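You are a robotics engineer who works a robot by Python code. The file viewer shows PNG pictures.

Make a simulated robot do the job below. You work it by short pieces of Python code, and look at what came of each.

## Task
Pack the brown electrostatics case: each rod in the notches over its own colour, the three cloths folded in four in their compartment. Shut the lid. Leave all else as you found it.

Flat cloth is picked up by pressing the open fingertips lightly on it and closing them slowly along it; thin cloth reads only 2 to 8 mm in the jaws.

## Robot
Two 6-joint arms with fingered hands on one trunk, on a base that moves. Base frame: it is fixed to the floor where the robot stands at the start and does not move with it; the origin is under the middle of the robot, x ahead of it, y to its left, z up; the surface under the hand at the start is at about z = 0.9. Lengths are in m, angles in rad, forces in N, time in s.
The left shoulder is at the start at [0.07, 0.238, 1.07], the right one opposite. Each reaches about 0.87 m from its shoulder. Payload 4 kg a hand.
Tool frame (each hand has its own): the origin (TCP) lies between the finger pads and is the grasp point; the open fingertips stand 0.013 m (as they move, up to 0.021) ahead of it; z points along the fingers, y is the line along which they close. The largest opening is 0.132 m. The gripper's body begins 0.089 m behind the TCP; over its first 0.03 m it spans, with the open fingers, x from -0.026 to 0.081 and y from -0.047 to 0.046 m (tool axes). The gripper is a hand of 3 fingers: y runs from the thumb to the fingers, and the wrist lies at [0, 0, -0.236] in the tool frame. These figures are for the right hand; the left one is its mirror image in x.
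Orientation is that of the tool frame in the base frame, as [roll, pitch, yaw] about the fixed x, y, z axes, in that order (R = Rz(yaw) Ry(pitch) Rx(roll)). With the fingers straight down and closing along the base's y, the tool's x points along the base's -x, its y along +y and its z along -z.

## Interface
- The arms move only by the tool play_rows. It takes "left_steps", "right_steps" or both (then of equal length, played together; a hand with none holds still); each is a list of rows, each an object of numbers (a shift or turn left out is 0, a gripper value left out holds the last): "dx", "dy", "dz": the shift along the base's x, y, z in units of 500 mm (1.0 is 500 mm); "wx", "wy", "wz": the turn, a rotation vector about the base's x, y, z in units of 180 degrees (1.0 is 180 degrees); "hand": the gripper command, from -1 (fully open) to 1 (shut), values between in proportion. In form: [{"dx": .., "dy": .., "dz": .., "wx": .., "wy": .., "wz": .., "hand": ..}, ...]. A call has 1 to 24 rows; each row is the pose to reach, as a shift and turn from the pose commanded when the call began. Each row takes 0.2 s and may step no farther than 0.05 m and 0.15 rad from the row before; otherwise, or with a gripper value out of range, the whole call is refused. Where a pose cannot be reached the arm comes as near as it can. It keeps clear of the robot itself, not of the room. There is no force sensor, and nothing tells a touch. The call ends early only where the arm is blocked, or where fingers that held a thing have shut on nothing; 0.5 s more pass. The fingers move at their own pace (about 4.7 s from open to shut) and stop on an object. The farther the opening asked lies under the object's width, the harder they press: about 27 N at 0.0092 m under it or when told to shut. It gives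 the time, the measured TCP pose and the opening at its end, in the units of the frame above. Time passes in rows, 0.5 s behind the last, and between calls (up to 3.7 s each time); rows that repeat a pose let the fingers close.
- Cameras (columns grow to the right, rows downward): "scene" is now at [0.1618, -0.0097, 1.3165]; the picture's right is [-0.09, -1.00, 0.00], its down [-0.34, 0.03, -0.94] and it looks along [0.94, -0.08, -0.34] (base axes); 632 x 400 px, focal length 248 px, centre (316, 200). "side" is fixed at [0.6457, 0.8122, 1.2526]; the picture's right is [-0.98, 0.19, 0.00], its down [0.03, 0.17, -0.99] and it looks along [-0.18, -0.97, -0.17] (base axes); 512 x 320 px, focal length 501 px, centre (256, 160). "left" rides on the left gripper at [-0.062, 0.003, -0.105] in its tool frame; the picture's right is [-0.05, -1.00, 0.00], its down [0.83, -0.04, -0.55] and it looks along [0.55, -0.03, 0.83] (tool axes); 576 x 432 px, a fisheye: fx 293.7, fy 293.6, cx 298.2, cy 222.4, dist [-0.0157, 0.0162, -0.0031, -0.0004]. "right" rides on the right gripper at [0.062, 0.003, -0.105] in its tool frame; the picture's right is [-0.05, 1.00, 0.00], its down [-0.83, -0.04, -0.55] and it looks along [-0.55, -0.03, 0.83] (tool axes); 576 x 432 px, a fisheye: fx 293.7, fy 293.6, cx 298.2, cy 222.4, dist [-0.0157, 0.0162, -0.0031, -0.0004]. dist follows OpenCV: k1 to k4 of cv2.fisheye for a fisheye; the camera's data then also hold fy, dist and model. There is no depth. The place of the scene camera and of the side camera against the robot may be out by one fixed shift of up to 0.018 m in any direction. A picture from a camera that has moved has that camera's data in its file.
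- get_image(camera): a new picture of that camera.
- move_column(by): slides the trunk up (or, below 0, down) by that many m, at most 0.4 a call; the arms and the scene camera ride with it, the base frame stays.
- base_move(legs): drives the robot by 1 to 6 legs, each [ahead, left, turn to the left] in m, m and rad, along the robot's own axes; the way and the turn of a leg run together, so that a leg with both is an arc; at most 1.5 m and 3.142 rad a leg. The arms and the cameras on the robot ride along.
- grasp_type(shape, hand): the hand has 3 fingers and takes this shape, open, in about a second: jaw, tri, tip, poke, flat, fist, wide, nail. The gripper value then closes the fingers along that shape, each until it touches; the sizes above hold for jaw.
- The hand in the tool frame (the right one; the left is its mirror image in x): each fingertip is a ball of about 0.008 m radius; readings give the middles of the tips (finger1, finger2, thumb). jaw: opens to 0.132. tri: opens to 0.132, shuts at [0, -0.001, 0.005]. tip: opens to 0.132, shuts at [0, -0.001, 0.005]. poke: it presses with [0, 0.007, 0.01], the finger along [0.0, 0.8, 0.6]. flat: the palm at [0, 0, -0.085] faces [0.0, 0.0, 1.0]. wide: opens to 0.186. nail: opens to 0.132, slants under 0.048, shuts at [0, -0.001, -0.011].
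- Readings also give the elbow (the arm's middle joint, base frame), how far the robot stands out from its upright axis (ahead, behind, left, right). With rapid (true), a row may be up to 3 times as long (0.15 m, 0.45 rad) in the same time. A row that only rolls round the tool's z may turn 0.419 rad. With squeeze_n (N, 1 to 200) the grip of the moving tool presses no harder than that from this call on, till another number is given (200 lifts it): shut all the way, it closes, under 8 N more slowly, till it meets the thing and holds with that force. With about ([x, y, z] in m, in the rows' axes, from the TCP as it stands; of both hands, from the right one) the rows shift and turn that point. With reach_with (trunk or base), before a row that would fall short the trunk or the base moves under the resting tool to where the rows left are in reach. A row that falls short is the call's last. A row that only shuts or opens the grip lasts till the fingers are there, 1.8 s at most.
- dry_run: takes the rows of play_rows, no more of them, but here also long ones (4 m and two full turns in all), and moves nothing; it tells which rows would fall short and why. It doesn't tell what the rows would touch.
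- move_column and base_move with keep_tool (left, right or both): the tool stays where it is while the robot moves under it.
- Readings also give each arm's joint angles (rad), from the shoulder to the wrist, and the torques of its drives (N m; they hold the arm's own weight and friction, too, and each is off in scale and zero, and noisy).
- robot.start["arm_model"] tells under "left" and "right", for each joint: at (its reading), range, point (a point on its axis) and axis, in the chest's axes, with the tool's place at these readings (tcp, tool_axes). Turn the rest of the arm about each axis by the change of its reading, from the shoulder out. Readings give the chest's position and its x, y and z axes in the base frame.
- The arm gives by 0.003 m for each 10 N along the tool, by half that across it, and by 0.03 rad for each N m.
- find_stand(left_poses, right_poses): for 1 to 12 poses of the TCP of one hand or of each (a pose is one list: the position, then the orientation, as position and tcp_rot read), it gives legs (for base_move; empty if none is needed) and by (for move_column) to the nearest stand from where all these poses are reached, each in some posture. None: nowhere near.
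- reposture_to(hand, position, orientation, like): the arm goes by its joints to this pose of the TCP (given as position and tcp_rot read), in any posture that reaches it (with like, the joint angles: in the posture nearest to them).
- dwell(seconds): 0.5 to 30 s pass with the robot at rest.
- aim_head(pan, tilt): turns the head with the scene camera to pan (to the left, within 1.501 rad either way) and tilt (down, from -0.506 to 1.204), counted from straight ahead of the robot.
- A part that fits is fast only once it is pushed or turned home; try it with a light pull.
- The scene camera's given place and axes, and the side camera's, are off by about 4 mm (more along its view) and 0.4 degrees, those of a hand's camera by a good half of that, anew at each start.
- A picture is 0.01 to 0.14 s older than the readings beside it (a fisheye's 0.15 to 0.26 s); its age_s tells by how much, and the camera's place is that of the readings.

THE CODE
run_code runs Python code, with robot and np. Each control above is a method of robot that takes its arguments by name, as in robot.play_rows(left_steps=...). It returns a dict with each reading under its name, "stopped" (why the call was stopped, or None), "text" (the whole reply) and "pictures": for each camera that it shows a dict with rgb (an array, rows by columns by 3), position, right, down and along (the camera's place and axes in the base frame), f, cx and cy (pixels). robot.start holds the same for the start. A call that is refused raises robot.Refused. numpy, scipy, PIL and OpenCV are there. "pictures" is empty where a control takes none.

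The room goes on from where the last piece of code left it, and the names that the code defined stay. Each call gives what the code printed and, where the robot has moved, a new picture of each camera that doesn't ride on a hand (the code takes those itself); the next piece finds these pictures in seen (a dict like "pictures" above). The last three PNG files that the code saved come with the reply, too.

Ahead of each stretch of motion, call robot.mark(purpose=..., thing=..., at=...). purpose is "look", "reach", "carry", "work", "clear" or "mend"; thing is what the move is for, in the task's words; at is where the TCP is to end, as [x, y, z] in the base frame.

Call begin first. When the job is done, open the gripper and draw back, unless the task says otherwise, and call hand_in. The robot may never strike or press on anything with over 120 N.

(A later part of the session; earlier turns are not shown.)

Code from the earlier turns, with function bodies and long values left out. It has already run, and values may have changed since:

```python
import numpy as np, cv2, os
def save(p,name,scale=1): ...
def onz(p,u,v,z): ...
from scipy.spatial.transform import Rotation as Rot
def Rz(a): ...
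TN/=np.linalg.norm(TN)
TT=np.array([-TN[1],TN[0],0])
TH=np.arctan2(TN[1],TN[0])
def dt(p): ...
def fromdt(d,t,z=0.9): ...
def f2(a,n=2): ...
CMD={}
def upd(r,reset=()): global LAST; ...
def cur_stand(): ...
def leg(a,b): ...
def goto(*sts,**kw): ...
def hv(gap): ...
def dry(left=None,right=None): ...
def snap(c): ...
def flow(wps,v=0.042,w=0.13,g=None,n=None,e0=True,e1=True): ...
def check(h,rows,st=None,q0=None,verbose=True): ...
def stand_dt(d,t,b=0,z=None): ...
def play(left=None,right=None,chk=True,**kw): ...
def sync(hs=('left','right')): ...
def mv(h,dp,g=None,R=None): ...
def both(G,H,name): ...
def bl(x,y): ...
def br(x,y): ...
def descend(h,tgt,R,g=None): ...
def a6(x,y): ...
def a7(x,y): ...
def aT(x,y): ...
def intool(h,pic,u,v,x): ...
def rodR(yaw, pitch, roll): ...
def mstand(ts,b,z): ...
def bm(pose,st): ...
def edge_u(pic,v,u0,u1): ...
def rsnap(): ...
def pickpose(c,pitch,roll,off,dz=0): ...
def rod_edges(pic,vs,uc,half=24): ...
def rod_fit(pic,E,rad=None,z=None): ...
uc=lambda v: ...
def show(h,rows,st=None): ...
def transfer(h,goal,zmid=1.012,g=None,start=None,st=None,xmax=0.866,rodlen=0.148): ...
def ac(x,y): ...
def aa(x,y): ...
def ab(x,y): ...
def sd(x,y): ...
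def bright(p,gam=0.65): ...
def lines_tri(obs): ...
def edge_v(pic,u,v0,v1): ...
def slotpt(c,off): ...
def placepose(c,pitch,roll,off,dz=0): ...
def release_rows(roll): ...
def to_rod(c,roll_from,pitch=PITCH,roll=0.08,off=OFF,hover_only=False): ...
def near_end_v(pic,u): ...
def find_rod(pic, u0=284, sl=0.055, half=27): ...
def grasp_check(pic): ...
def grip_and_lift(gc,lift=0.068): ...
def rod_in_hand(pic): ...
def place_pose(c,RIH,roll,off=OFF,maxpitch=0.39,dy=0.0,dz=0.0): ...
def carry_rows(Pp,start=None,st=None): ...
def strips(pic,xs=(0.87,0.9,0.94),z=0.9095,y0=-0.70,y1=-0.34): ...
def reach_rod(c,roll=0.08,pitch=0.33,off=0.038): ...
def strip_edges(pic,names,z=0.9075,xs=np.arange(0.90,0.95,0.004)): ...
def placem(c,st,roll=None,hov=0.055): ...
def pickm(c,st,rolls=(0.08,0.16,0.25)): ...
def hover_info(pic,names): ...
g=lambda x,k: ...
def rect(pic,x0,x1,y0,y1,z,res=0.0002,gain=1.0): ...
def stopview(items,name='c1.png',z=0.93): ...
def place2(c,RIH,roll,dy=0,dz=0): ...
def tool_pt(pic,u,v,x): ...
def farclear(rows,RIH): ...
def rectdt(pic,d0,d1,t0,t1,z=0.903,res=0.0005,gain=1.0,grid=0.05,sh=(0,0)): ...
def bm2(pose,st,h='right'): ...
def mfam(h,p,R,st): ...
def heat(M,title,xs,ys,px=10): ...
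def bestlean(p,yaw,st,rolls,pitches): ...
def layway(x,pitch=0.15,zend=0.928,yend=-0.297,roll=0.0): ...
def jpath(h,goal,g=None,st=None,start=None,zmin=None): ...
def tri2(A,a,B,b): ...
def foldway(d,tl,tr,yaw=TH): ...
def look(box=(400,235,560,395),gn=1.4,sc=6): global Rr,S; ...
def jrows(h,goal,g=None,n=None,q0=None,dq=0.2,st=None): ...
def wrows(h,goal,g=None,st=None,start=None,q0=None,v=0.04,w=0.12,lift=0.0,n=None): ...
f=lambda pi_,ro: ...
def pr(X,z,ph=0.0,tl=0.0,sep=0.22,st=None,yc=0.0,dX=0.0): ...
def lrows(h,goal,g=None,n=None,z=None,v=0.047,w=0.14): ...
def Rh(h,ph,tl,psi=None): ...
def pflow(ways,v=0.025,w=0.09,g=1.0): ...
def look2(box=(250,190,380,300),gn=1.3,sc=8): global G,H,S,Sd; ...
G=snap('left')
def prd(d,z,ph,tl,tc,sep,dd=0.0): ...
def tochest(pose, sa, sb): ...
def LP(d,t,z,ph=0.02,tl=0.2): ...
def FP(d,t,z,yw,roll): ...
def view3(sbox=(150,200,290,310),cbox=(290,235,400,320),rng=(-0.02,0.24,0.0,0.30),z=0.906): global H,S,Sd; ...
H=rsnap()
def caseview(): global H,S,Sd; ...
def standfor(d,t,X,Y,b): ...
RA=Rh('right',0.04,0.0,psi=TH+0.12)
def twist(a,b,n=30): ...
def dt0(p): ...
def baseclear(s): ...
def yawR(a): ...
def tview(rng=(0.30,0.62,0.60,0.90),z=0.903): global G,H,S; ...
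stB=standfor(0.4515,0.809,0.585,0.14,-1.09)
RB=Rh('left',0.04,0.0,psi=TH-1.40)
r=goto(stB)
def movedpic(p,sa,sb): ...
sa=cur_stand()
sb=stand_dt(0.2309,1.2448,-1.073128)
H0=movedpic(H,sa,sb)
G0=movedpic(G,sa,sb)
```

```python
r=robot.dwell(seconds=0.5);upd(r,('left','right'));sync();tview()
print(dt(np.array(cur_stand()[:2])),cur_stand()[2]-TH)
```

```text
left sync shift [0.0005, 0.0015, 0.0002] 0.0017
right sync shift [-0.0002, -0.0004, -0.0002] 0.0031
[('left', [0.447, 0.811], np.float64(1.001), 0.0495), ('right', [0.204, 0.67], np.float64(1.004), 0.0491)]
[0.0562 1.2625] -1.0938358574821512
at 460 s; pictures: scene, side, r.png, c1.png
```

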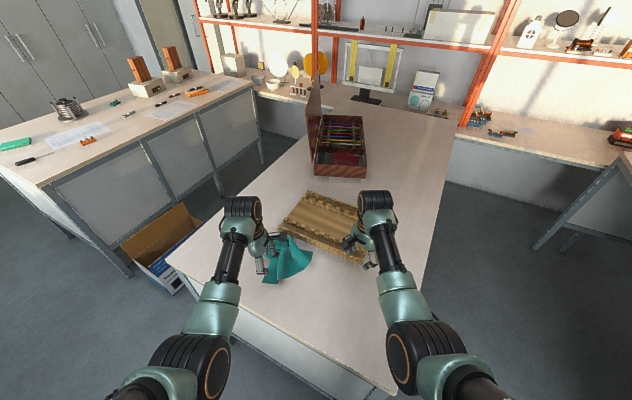

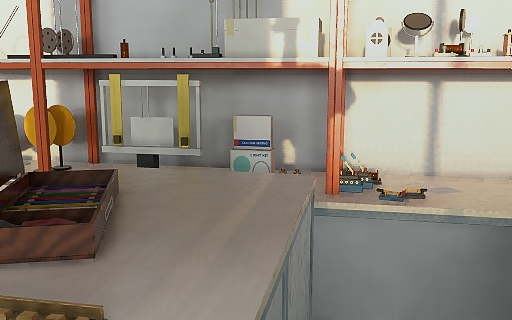

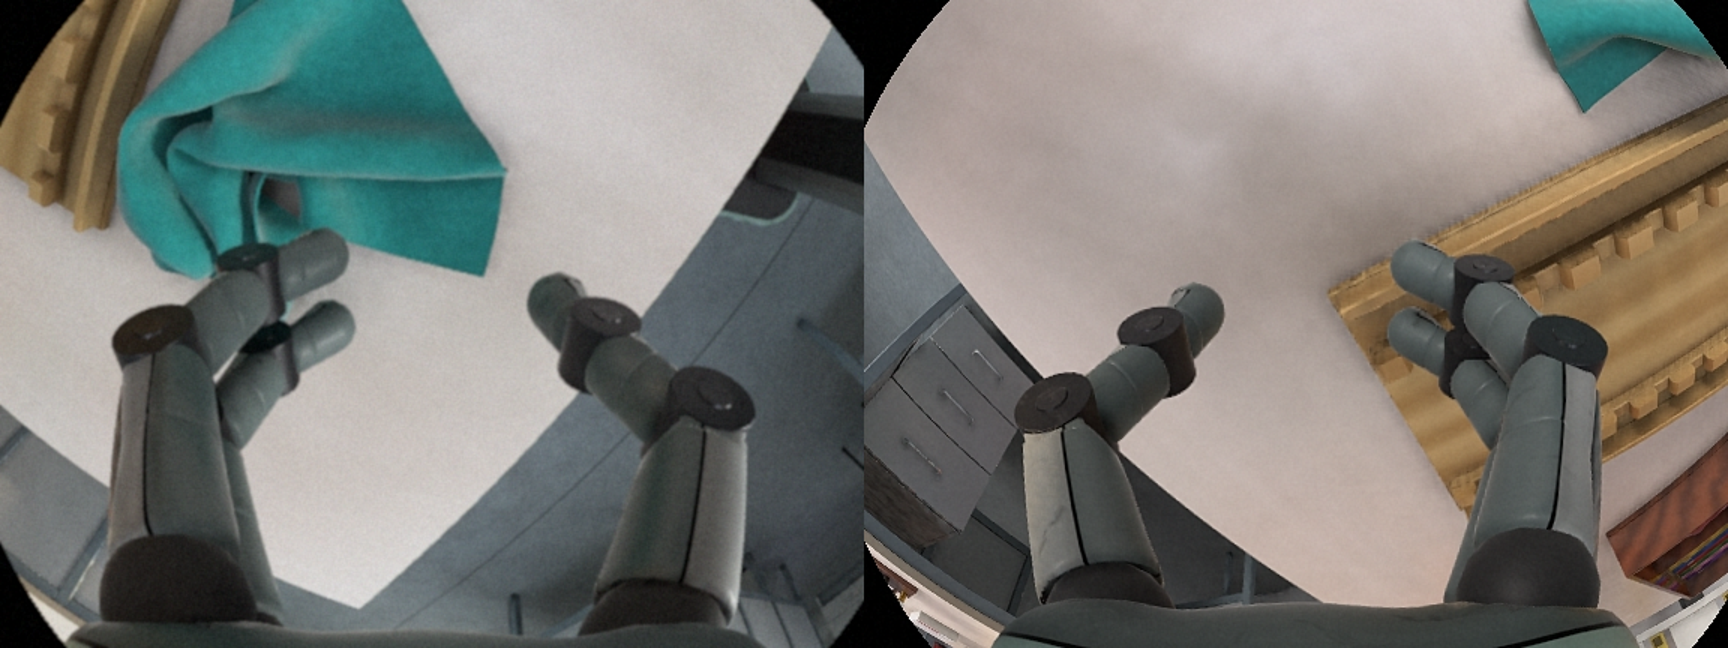

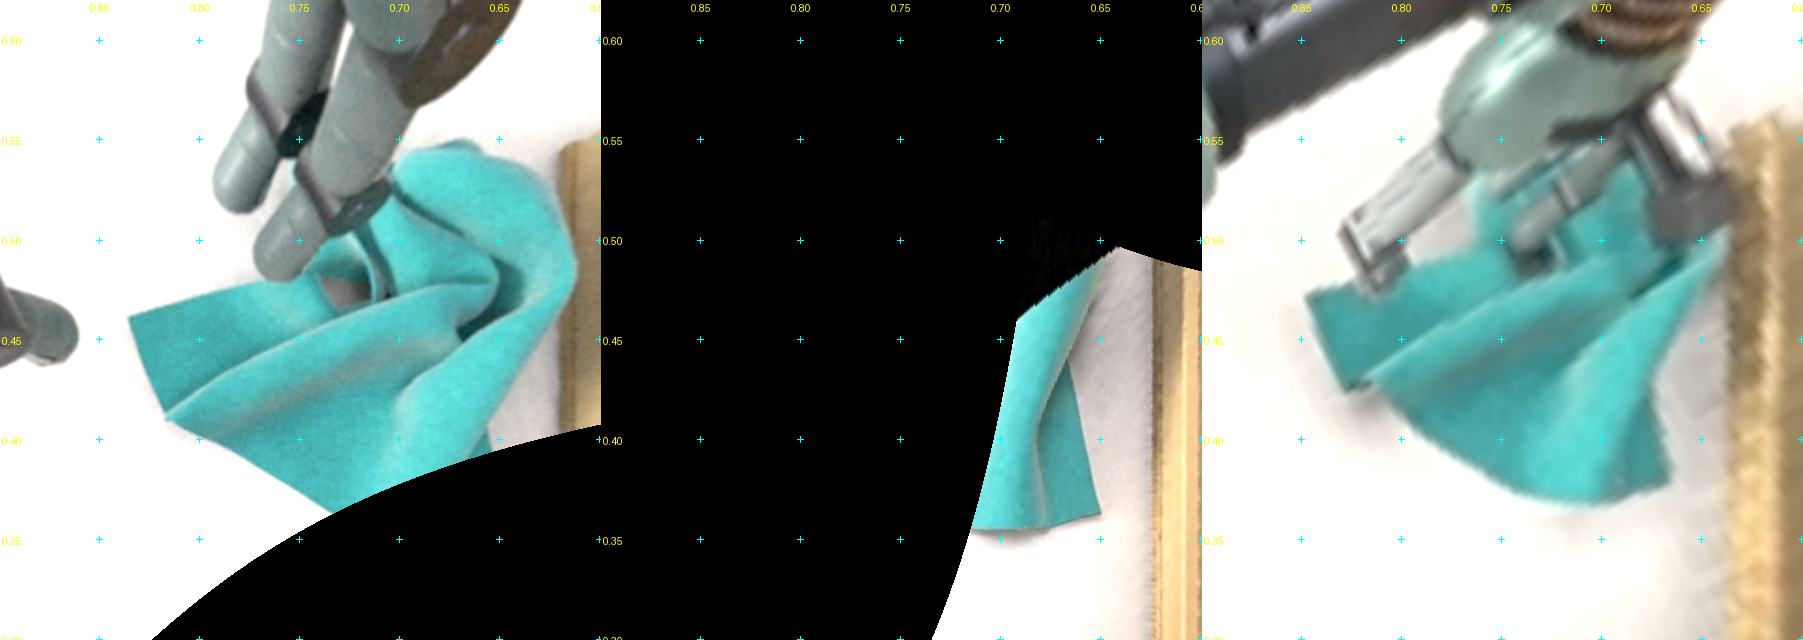

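```python
bB=-1.32;ein=np.array([np.cos(bB),np.sin(bB)]);eal=np.array([ein[1],-ein[0]])
pB=np.array([0.461,0.835])+0.028*ein+0.0195*eal;print(pB)
RB=Rh('left',0.04,0.0,psi=TH+bB);tgB=fromdt(pB[0],pB[1],0.911)
robot.mark(purpose='reach',thing='teal cloth (first corner)',at=list(map(float,tgB)))
rows=flow([CMD['left'],(tgB+[0,0,0.04],RB),(tgB+[0,0,0.012],RB)],v=0.026,w=0.08,e1=False,g=hv(0.05))+[(tgB+[0,0,dz],RB,hv(0.05)) for dz in(0.005,0.0015,0)]
r=play(left=rows,squeeze_n=15);print(r['left_position'],r['left_fingertips'])
G=snap('left');save(G,'r.png',2);rectdt(G,0.36,0.54,0.70,0.90,z=0.902,gain=1.4,res=0.00025).save('c1.png')
```

```text
[0.4491 0.803 ]
left 9 rows, margin 0.03 (3, [0.57, -0.19, 1.08, -0.15, -1.61, -0.12]) max step 0.09 end [0.6, -0.18, 0.85, -0.14, -1.42, -0.11]
[1.112, 0.4119, 0.9151] [[-0.0124, 0.0332, 0.0051], [0.0119, 0.033, 0.0049], [0.0009, -0.0342, 0.0042]]
at 462 s; pictures: scene, side, r.png, c1.png
```

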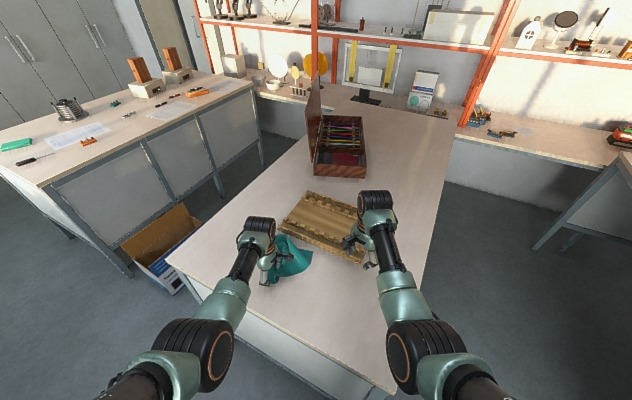

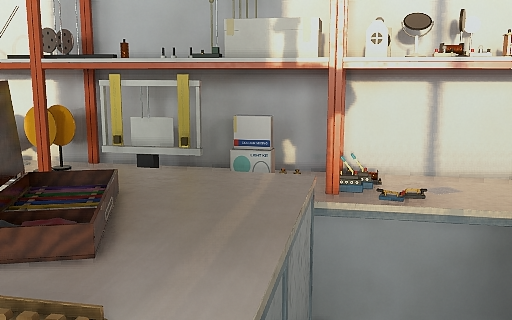

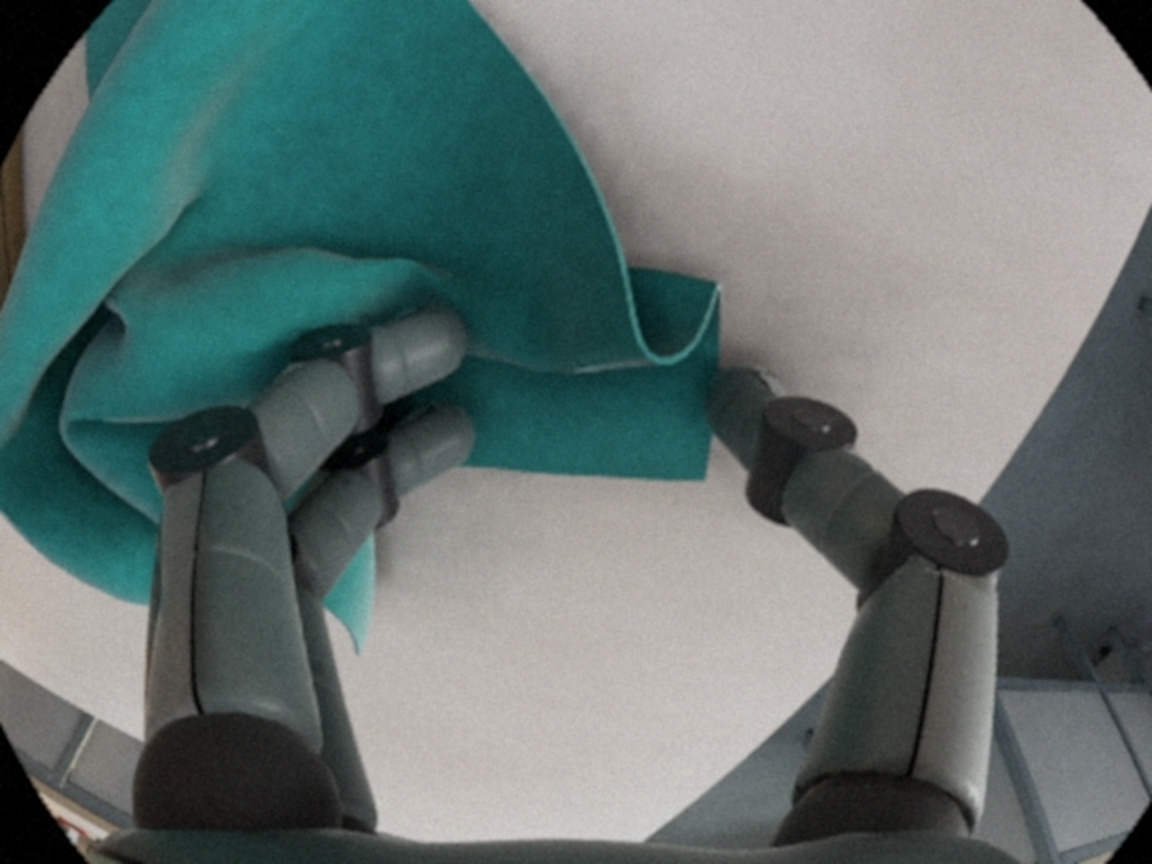

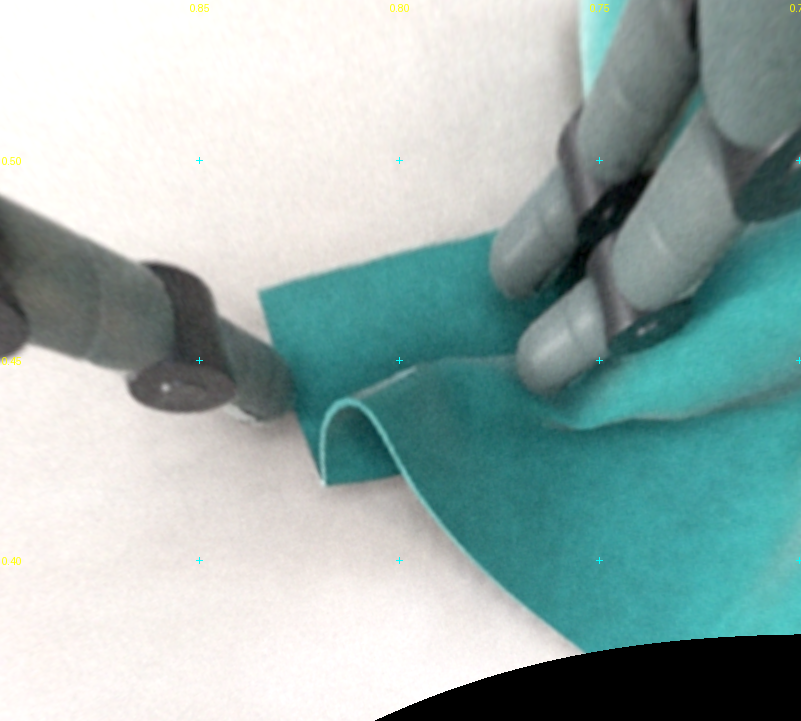

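```python
e3=lambda v:v[0]*TN+v[1]*TT
out=-e3(eal);inw=e3(ein)
tg2=tgB+0.003*out-0.003*inw
robot.mark(purpose='mend',thing='teal cloth (first corner)',at=list(map(float,tg2)))
Z=np.array([0,0,1.]);g5=hv(0.05)
rows=[(tgB+0.012*Z,RB,g5),(tgB+0.026*Z+0.008*out,RB,g5),(tgB+0.024*Z+0.02*out-0.003*inw,RB,g5),(tg2+0.012*Z+0.02*out,RB,g5),(tg2+0.0085*Z+0.012*out,RB,g5),(tg2+0.008*Z+0.003*out,RB,g5),(tg2+0.005*Z,RB,g5),(tg2+0.0015*Z,RB,g5),(tg2,RB,g5)]
r=play(left=rows,squeeze_n=15);print(r['left_position'],r['left_fingertips'])
G=snap('left');save(G,'r.png',2);rectdt(G,0.36,0.54,0.70,0.90,z=0.902,gain=1.4,res=0.00025).save('c1.png')
```

```text
left 9 rows, margin 0.05 (0, [0.6, -0.18, 0.89, -0.15, -1.45, -0.11]) max step 0.06 end [0.6, -0.17, 0.85, -0.14, -1.42, -0.11]
[1.1158, 0.4141, 0.9151] [[-0.0124, 0.0332, 0.0051], [0.0119, 0.033, 0.0049], [0.0, -0.0353, 0.0033]]
at 464 s; pictures: scene, side, r.png, c1.png
```

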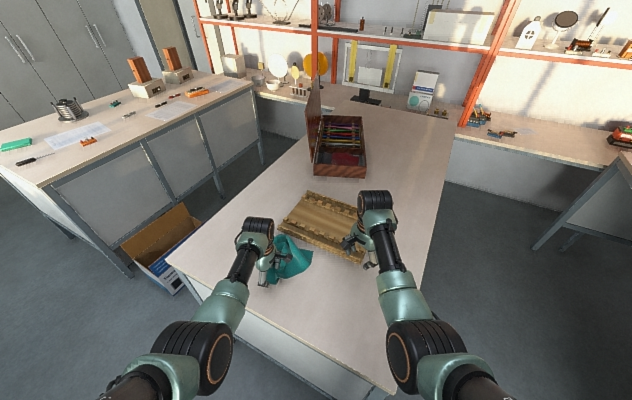

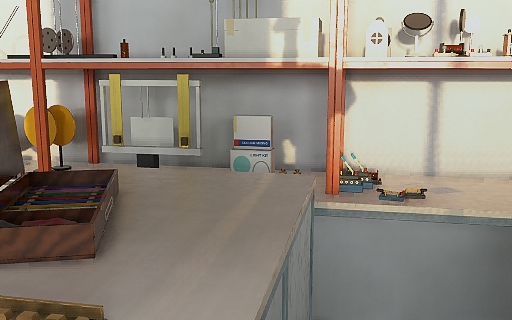

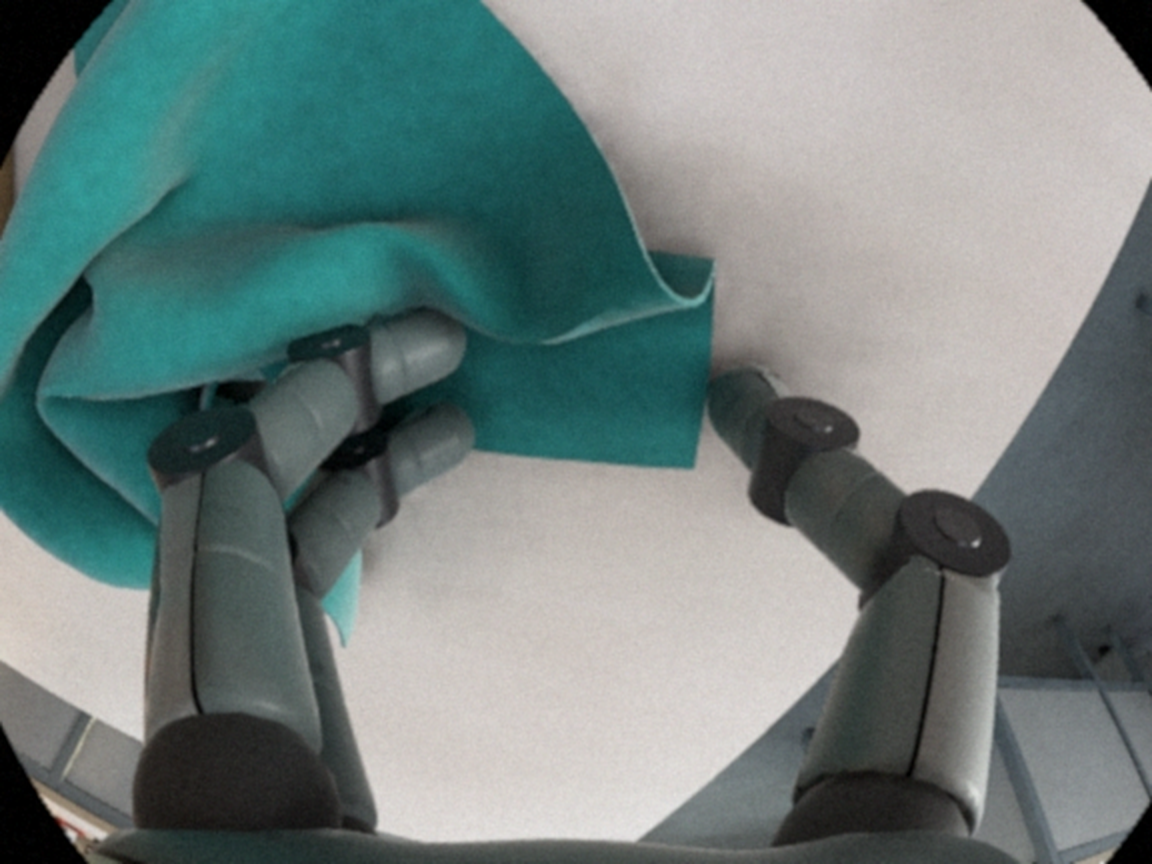

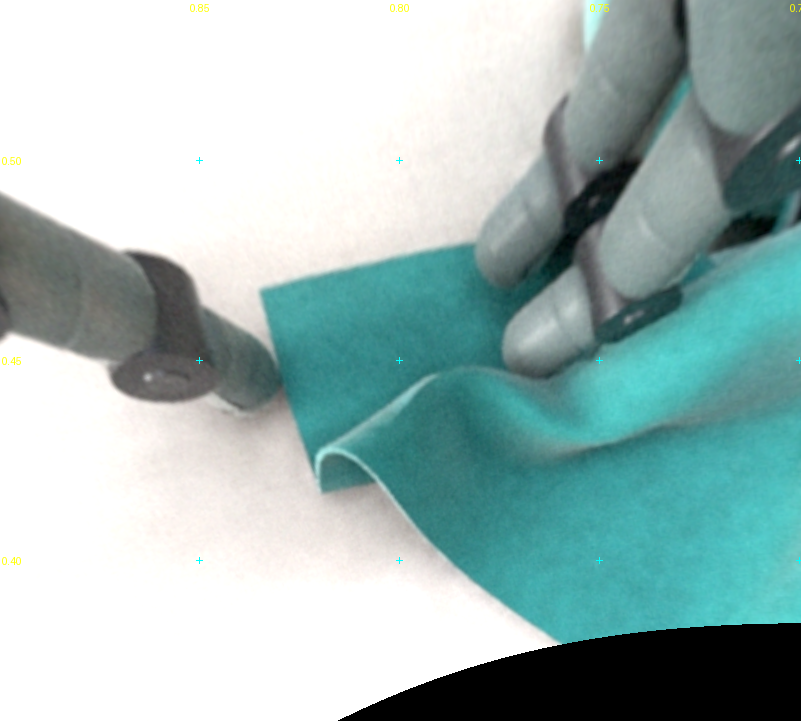

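```python
robot.mark(purpose='work',thing='teal cloth (pinch the first corner)',at=list(map(float,tg2+0.02*inw+0.03*Z)))
k=0.4
rows=[(tg2+inw*(0.05-gp)*k,RB,hv(gp)) for gp in np.arange(0.045,0.009,-0.005)]
p1=tg2+inw*0.048*k
rows+=[(p1,RB,1.0),(p1,RB,1.0),(p1+0.008*Z,RB,1.0),(p1+0.02*Z-0.004*inw,RB,1.0),(p1+0.03*Z-0.012*inw,RB,1.0)]
r=play(left=rows,squeeze_n=15);print(r['left_position'],r['left_finger_gap'],r['left_fingertips'])
tview()
```

```text
left 13 rows, margin 0.05 (12, [0.61, -0.18, 0.93, -0.14, -1.51, -0.12]) max step 0.11 end [0.61, -0.18, 0.93, -0.14, -1.51, -0.12]
[1.1145, 0.4082, 0.9402] 0.006 [[-0.0119, 0.0082, 0.0041], [0.0118, 0.007, 0.0042], [-0.0003, -0.008, 0.0022]]
[('left', [0.453, 0.8], np.float64(0.941), 0.006), ('right', [0.204, 0.67], np.float64(1.004), 0.0491)]
at 467 s; pictures: scene, side, r.png, c1.png
```

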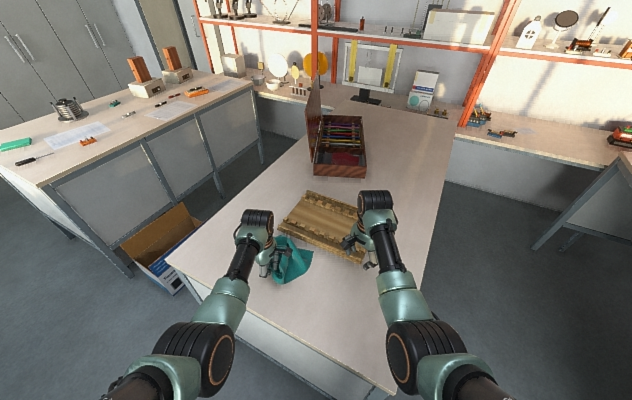

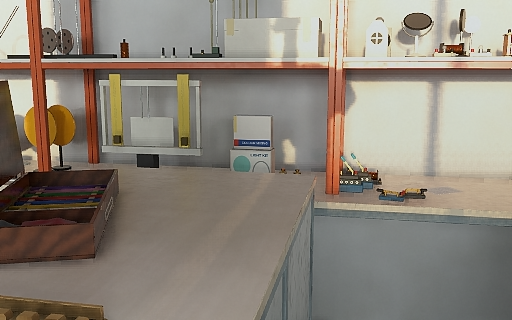

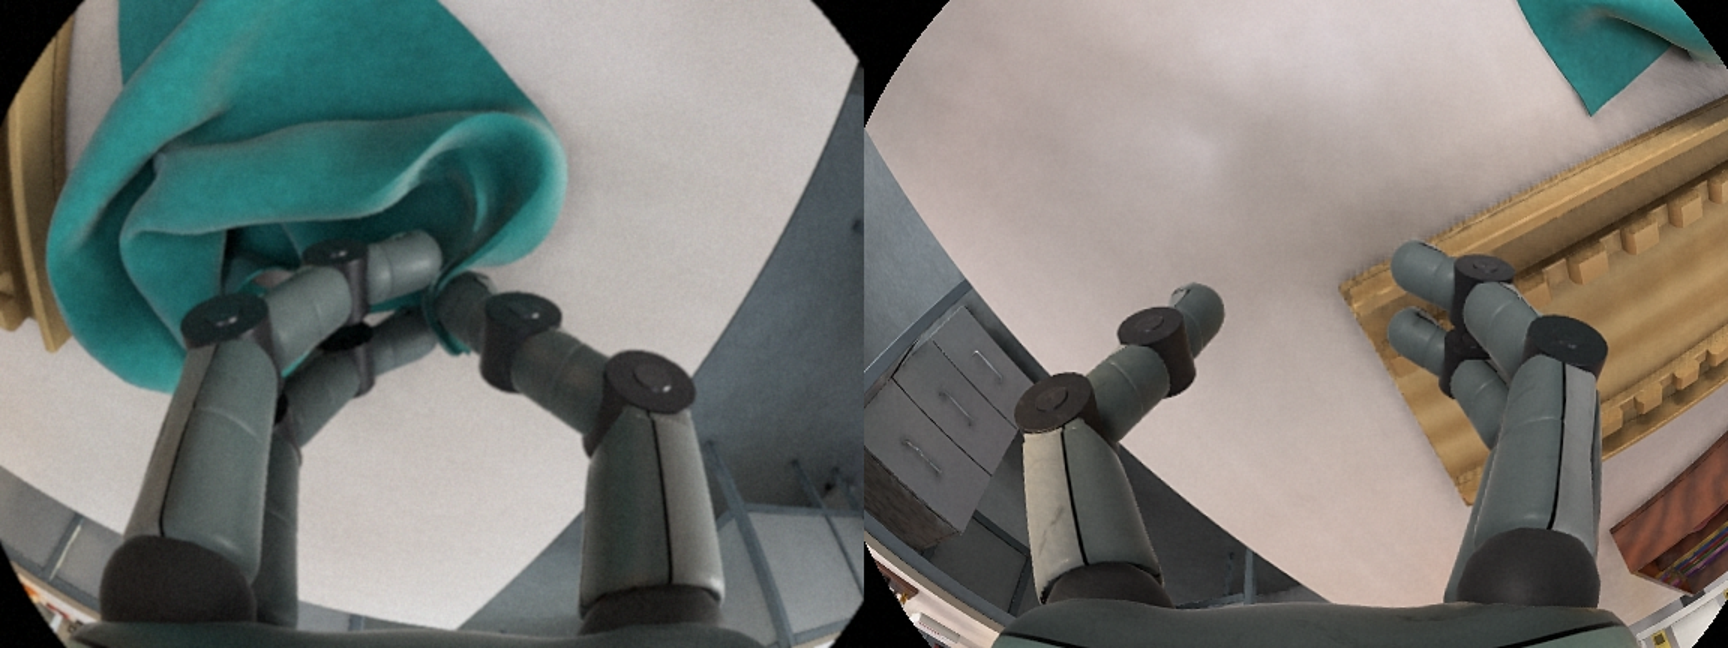

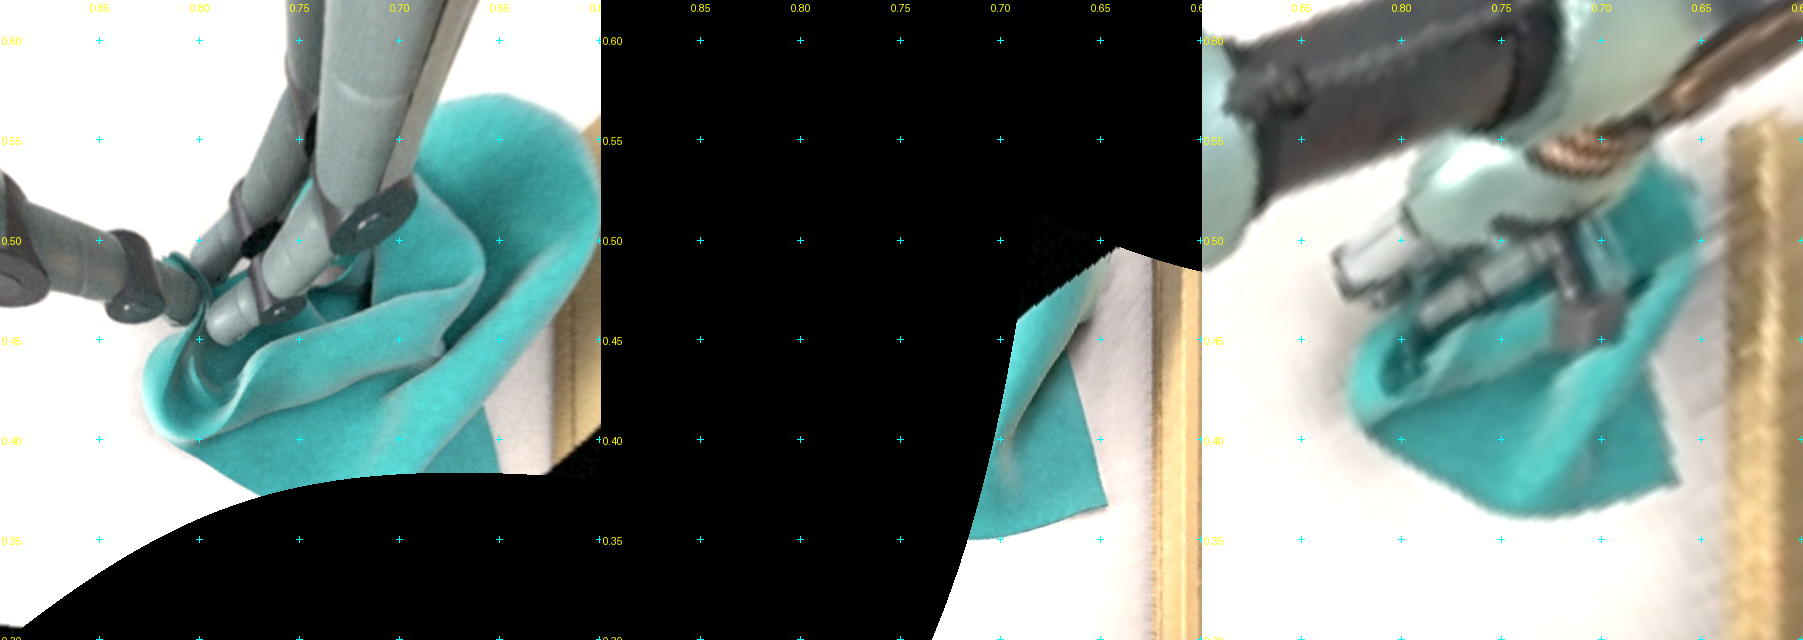

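```python
def LH(d,t,z,yw,ph,tl,b):
    # left hand yawed to yw, then leaned (ph forward, tl inward) in the frame of heading b
    psi=TH+b;n=Rz(psi)[:,0];l=Rz(psi)[:,1]
    return (fromdt(d,t,z),Rot.from_rotvec(-tl*n).as_matrix()@Rot.from_rotvec(-ph*l).as_matrix()@Rh('left',0,0,psi=TH+yw))
for bA in(-0.93,-1.0):
  stA=standfor(0.398,0.674,0.612,-0.122,bA);print(bA,dt(np.array(stA[:2])),baseclear(stA),bm2((fromdt(0.398,0.674,0.911),RA),stA),bm2((fromdt(0.398,0.674,1.0),RA),stA))
  for (d_,t_) in((0.48,0.86),(0.50,0.85)):
    for ph in(0,-0.12,-0.25):
        print((d_,t_),ph,[ (round(float(bm2(LH(d_,t_,0.95,-0.85,ph,tl,bA),stA,'left')),2),round(float(bm2(LH(d_,t_,0.95,-0.85,ph,tl,bA),cur_stand(),'left')),2)) for tl in(0.3,0.4,0.5,0.6)])
```

```text
-0.93 [0.1299 1.2375] (0.013, -0.163) 0.10516115027509307 0.0545274807839512
(0.48, 0.86) 0 [(-0.11, 0.23), (-0.05, 0.27), (-0.0, 0.32), (0.05, 0.36)]
(0.48, 0.86) -0.12 [(-0.07, 0.26), (-0.02, 0.3), (0.03, 0.34), (0.07, 0.38)]
(0.48, 0.86) -0.25 [(-0.0, 0.29), (0.04, 0.31), (0.08, 0.33), (0.12, 0.36)]
(0.5, 0.85) 0 [(-0.06, 0.27), (-0.01, 0.31), (0.04, 0.35), (0.09, 0.39)]
(0.5, 0.85) -0.12 [(-0.01, 0.31), (0.04, 0.34), (0.08, 0.38), (0.12, 0.42)]
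(0.5, 0.85) -0.25 [(0.05, 0.35), (0.09, 0.34), (0.13, 0.27), (0.17, 0.16)]
-1.0 [0.17   1.2549] (0.032, -0.119) 0.10710982669535998 0.05622677441738519
(0.48, 0.86) 0 [(-0.14, 0.23), (-0.08, 0.28), (-0.03, 0.32), (0.02, 0.36)]
(0.48, 0.86) -0.12 [(-0.1, 0.26), (-0.05, 0.31), (-0.0, 0.35), (0.05, 0.38)]
(0.48, 0.86) -0.25 [(-0.04, 0.28), (-0.0, 0.3), (0.04, 0.33), (0.08, 0.33)]
(0.5, 0.85) 0 [(-0.09, 0.28), (-0.04, 0.32), (0.02, 0.36), (0.06, 0.4)]
(0.5, 0.85) -0.12 [(-0.04, 0.31), (0.0, 0.35), (0.05, 0.39), (0.09, 0.42)]
(0.5, 0.85) -0.25 [(0.02, 0.31), (0.06, 0.25), (0.1, 0.14), (0.13, -1.0)]
at 467 s; pictures: none, as the robot has not moved
```

```python
bA=-0.95
stA=standfor(0.398,0.674,0.612,-0.122,bA)
gLA=LH(0.485,0.86,0.955,-0.85,-0.2,0.5,bA)
RA=Rh('right',0.04,0.0,psi=TH+0.2)
gR=tochest((fromdt(0.394,0.674,1.0),RA),stA,cur_stand())
L=flow([CMD['left'],LH(0.466,0.832,0.95,-1.1,-0.07,0.24,bA),gLA],v=0.02,w=0.1,g=1.0)
R=flow([CMD['right'],gR],v=0.02,w=0.1,g=hv(0.05),n=len(L))
robot.mark(purpose='work',thing='teal cloth (open its edge)',at=list(map(float,gLA[0])))
r=play(left=L,right=R);print(r['left_finger_gap'])
tview(rng=(0.30,0.62,0.60,0.92))
```

```text
left 9 rows, margin 0.06 (0, [0.59, -0.16, 0.97, -0.1, -1.53, -0.11]) max step 0.1 end [0.6, 0.14, 0.88, 0.62, -1.68, 0.11]
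right 9 rows, margin 0.06 (1, [0.63, -0.19, 1.1, -0.11, -1.71, -0.63]) max step 0.06 end [0.69, -0.2, 0.98, -0.12, -1.66, -1.04]
0.0053
[('left', [0.485, 0.86], np.float64(0.955), 0.0053), ('right', [0.225, 0.664], np.float64(1.0), 0.0491)]
at 470 s; pictures: scene, side, r.png, c1.png
```

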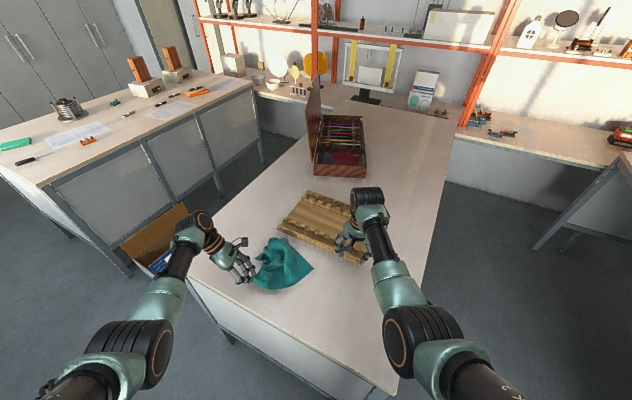

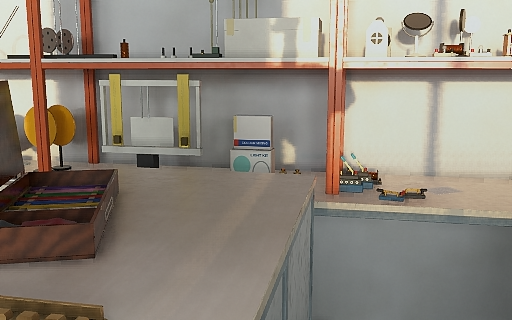

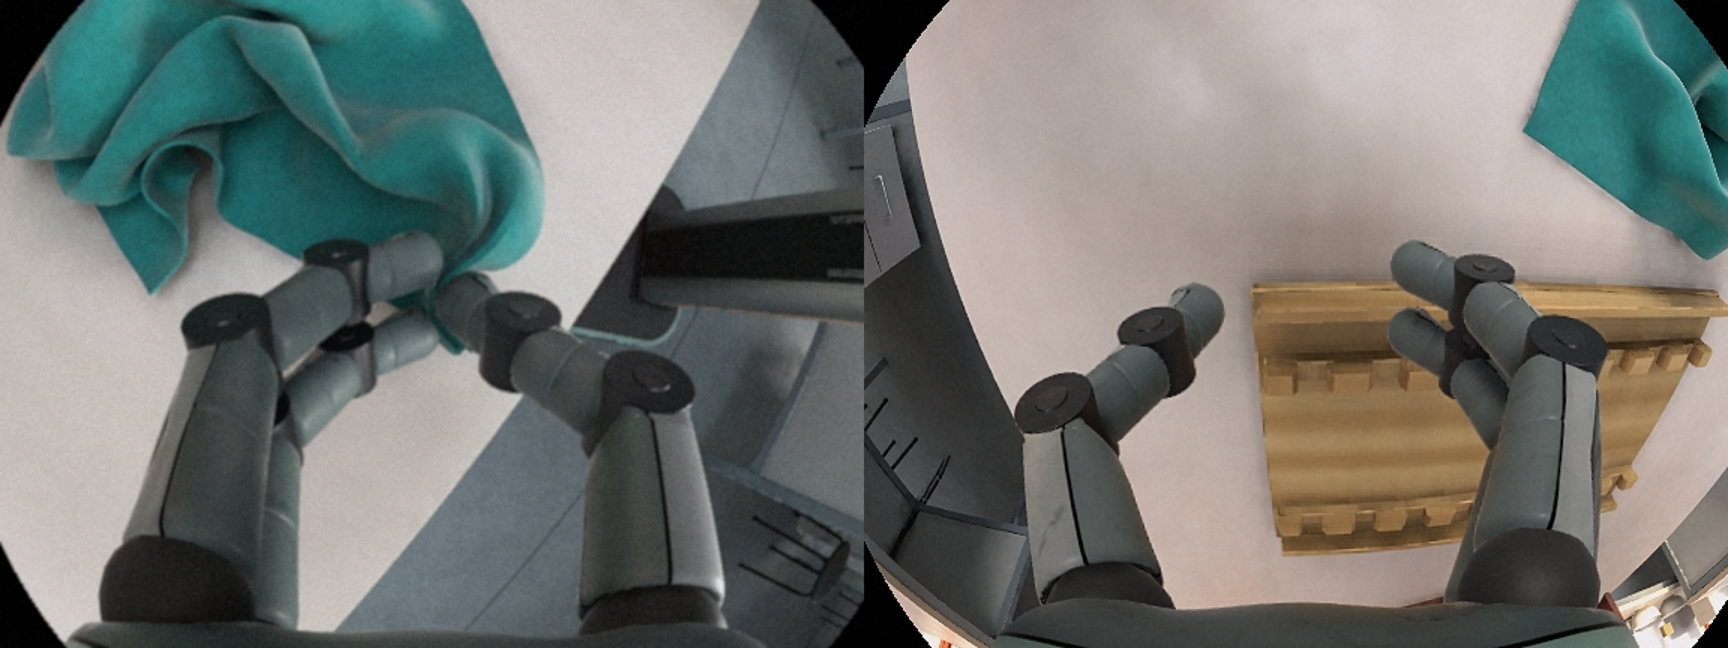

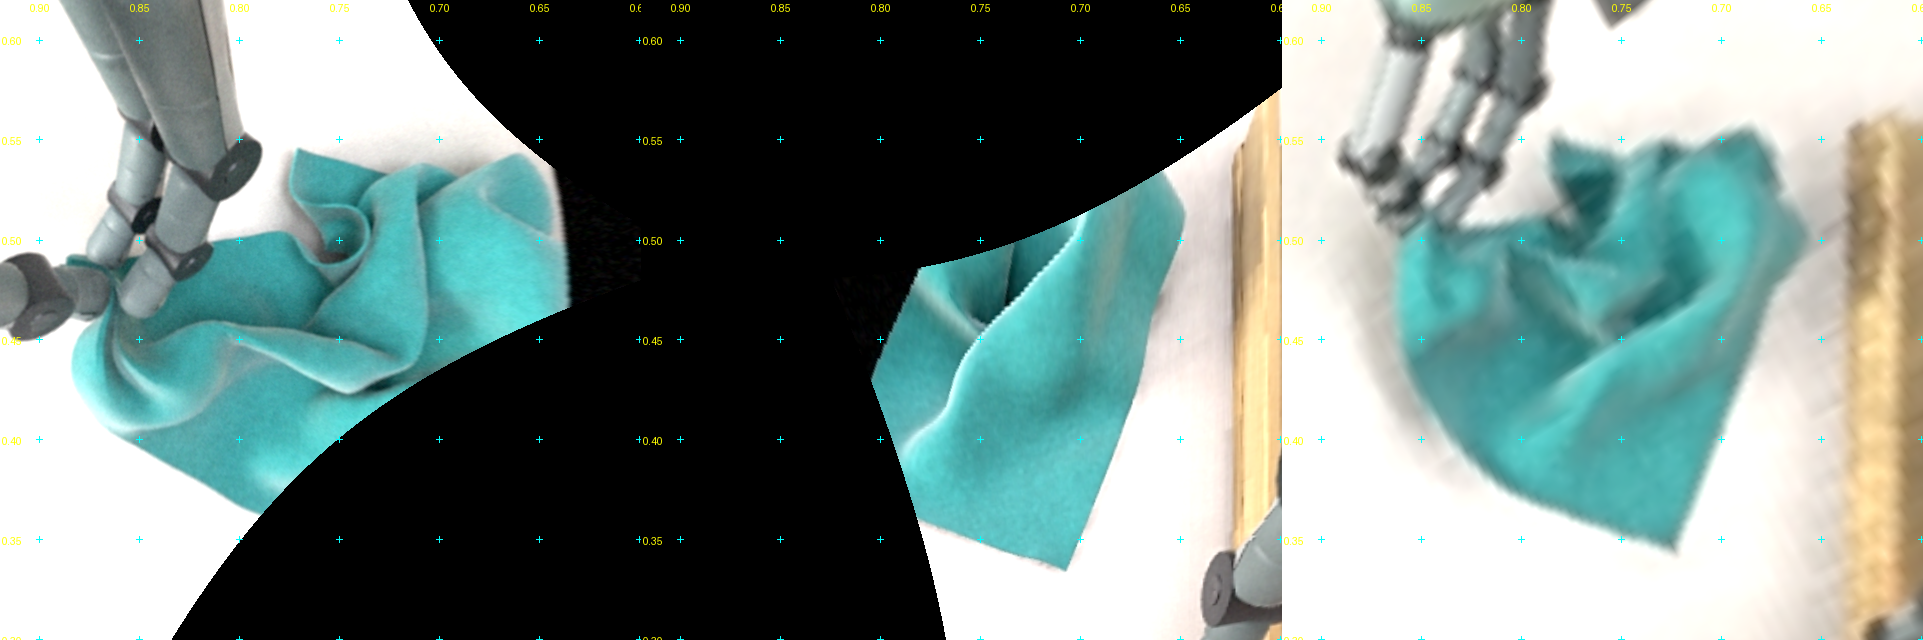

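```python
stA=standfor(0.373,0.717,0.607,-0.125,-0.86);print(dt(np.array(stA[:2])),min(baseclear(s)[0] for s in twist(cur_stand(),stA)),bm2(CMD['left'],stA,'left'),f2(leg(cur_stand(),stA),3))
robot.mark(purpose='reach',thing='teal cloth (second corner)',at=list(map(float,fromdt(0.373,0.717,0.911))))
r=goto(stA,keep_tool='left');print(r['stopped'],dt(np.array(cur_stand()[:2])),cur_stand()[2]-TH,r['left_finger_gap'])
sync()
bA_=-0.38;RA=Rh('right',0.04,0.0,psi=TH+bA_)
rows=flow([CMD['right'],(fromdt(0.372,0.716,0.96),RA)],v=0.02,w=0.13,g=hv(0.05))
r=play(right=rows)
tview(rng=(0.28,0.60,0.60,0.92))
```

```text
[0.0717 1.2586] 0.033 -0.05504776044127341 [0.011, 0.009, 0.234]
None [0.0699 1.259 ] -0.8990066189484505 0.0053
left sync shift [0.0009, 0.0012, 0.0001] 0.0011
right sync shift [0.0002, -0.0005, -0.0003] 0.0029
right 7 rows, margin 0.03 (6, [0.72, -0.24, 0.79, -0.16, -1.49, -0.36]) max step 0.12 end [0.72, -0.24, 0.79, -0.16, -1.49, -0.36]
[('left', [0.486, 0.858], np.float64(0.953), 0.0053), ('right', [0.372, 0.716], np.float64(0.96), 0.0491)]
at 474 s; pictures: scene, side, r.png, c1.png
```

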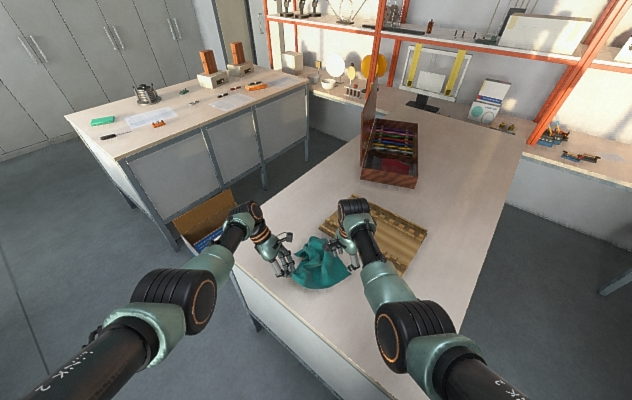

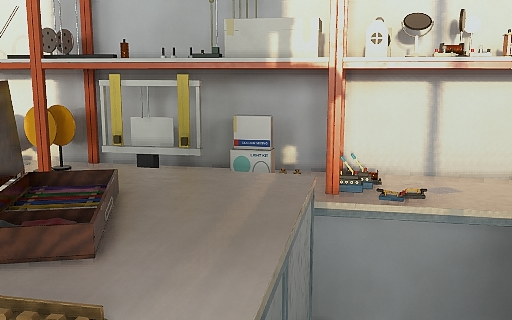

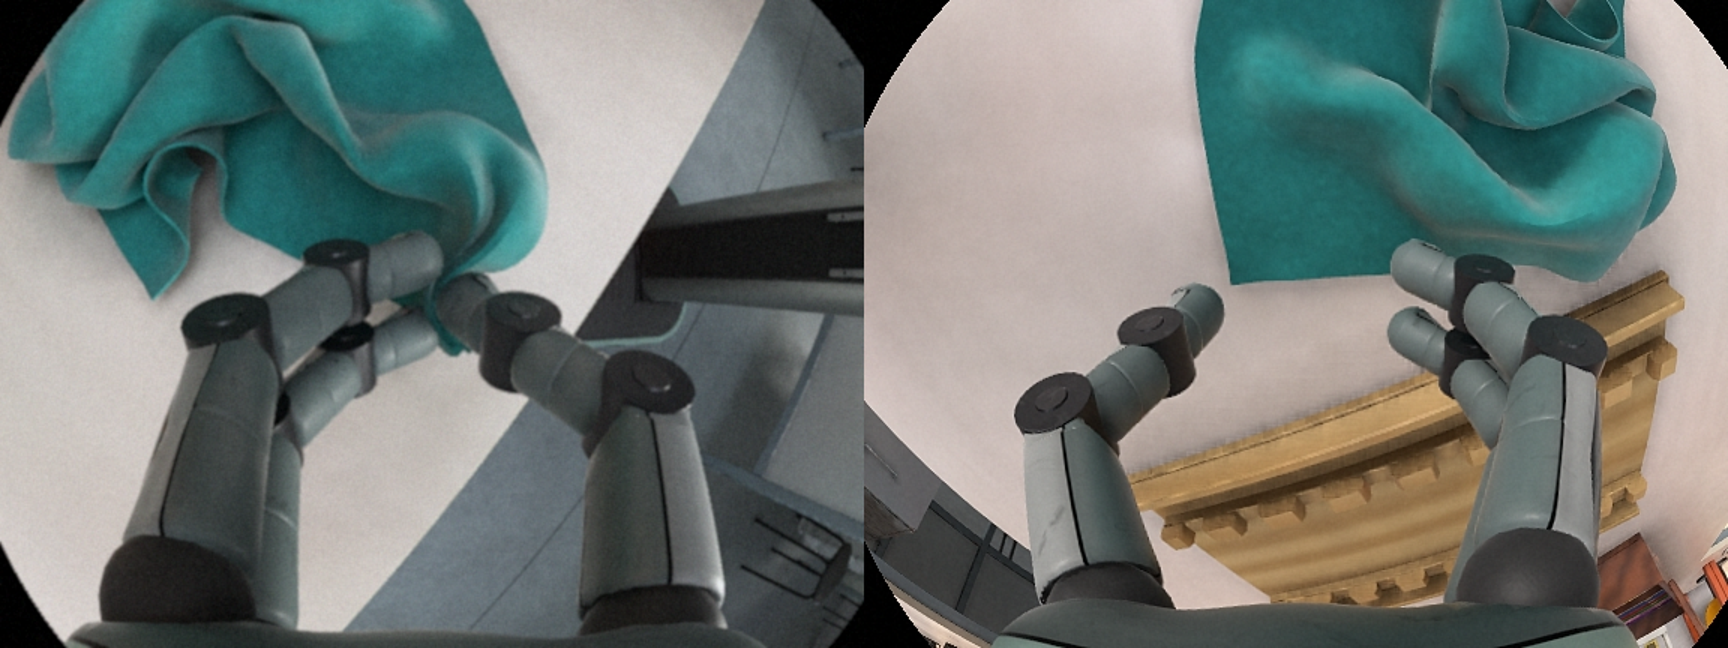

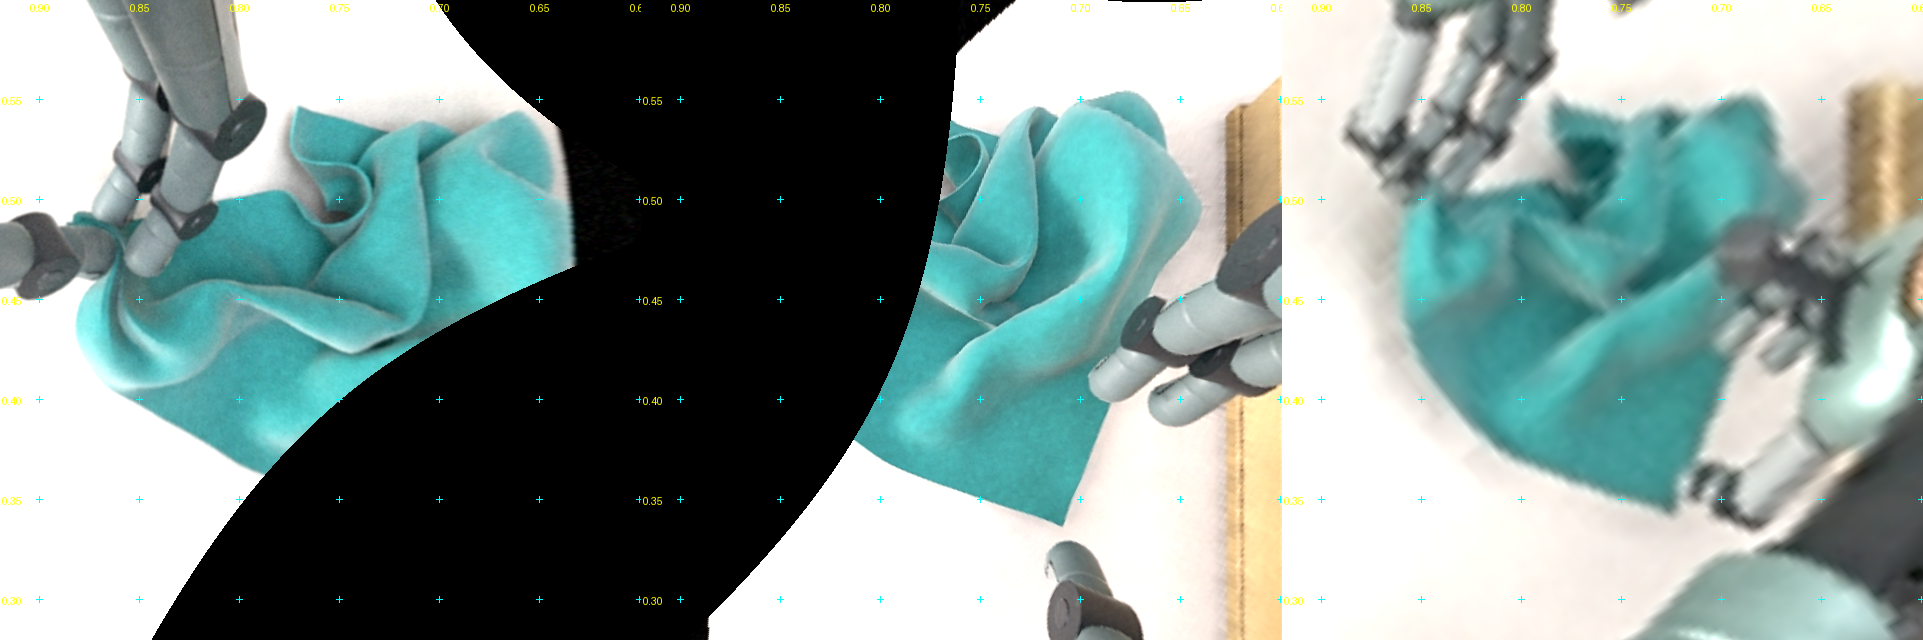

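```python
bA_=-0.365;einA=np.array([np.cos(bA_),np.sin(bA_)]);ealA=np.array([-einA[1],einA[0]])
pA=np.array([0.337,0.709])+0.025*einA+0.018*ealA;print(pA)
RA=Rh('right',0.04,0.0,psi=TH+bA_);tgA=fromdt(pA[0],pA[1],0.911);inwA=e3(einA)
rows=flow([CMD['right'],(tgA+[0,0,0.012],RA)],v=0.02,w=0.08,e1=False,g=g5)+[(tgA+[0,0,dz],RA,g5) for dz in(0.005,0.0015,0)]
cl=[(tgA+inwA*(0.05-gp)*k,RA,hv(gp)) for gp in np.arange(0.045,0.009,-0.005)]
p1=tgA+inwA*0.048*k
cl+=[(p1,RA,1.0),(p1,RA,1.0),(p1+0.008*Z,RA,1.0),(p1+0.02*Z-0.004*inwA,RA,1.0),(p1+0.03*Z-0.012*inwA,RA,1.0)]
check('right',rows+cl);print(dry(right=rows+cl)[:200])
r=play(right=rows,squeeze_n=15);print(r['right_position'],r['right_fingertips'])
H=rsnap();save(H,'r.png',2)
```

```text
[0.3668 0.7169]
right row 12 no ik [1.014, 0.356, 0.911]
right hand would fall short: row 14, 15, 16, 17 (row 14: the arm is stretched; short by 0.004 m and 0.0 rad; another posture of the arm reaches the last pose; with reach_with the robot looks for a pla
right 6 rows, margin 0.03 (0, [0.71, -0.23, 0.77, -0.16, -1.46, -0.36]) max step 0.07 end [0.76, -0.21, 0.56, -0.14, -1.3, -0.35]
[1.0036, 0.3648, 0.9148] [[0.0117, 0.033, 0.0055], [-0.0115, 0.0329, 0.0049], [0.0006, -0.0338, 0.0045]]
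at 476 s; pictures: scene, side, r.png
```

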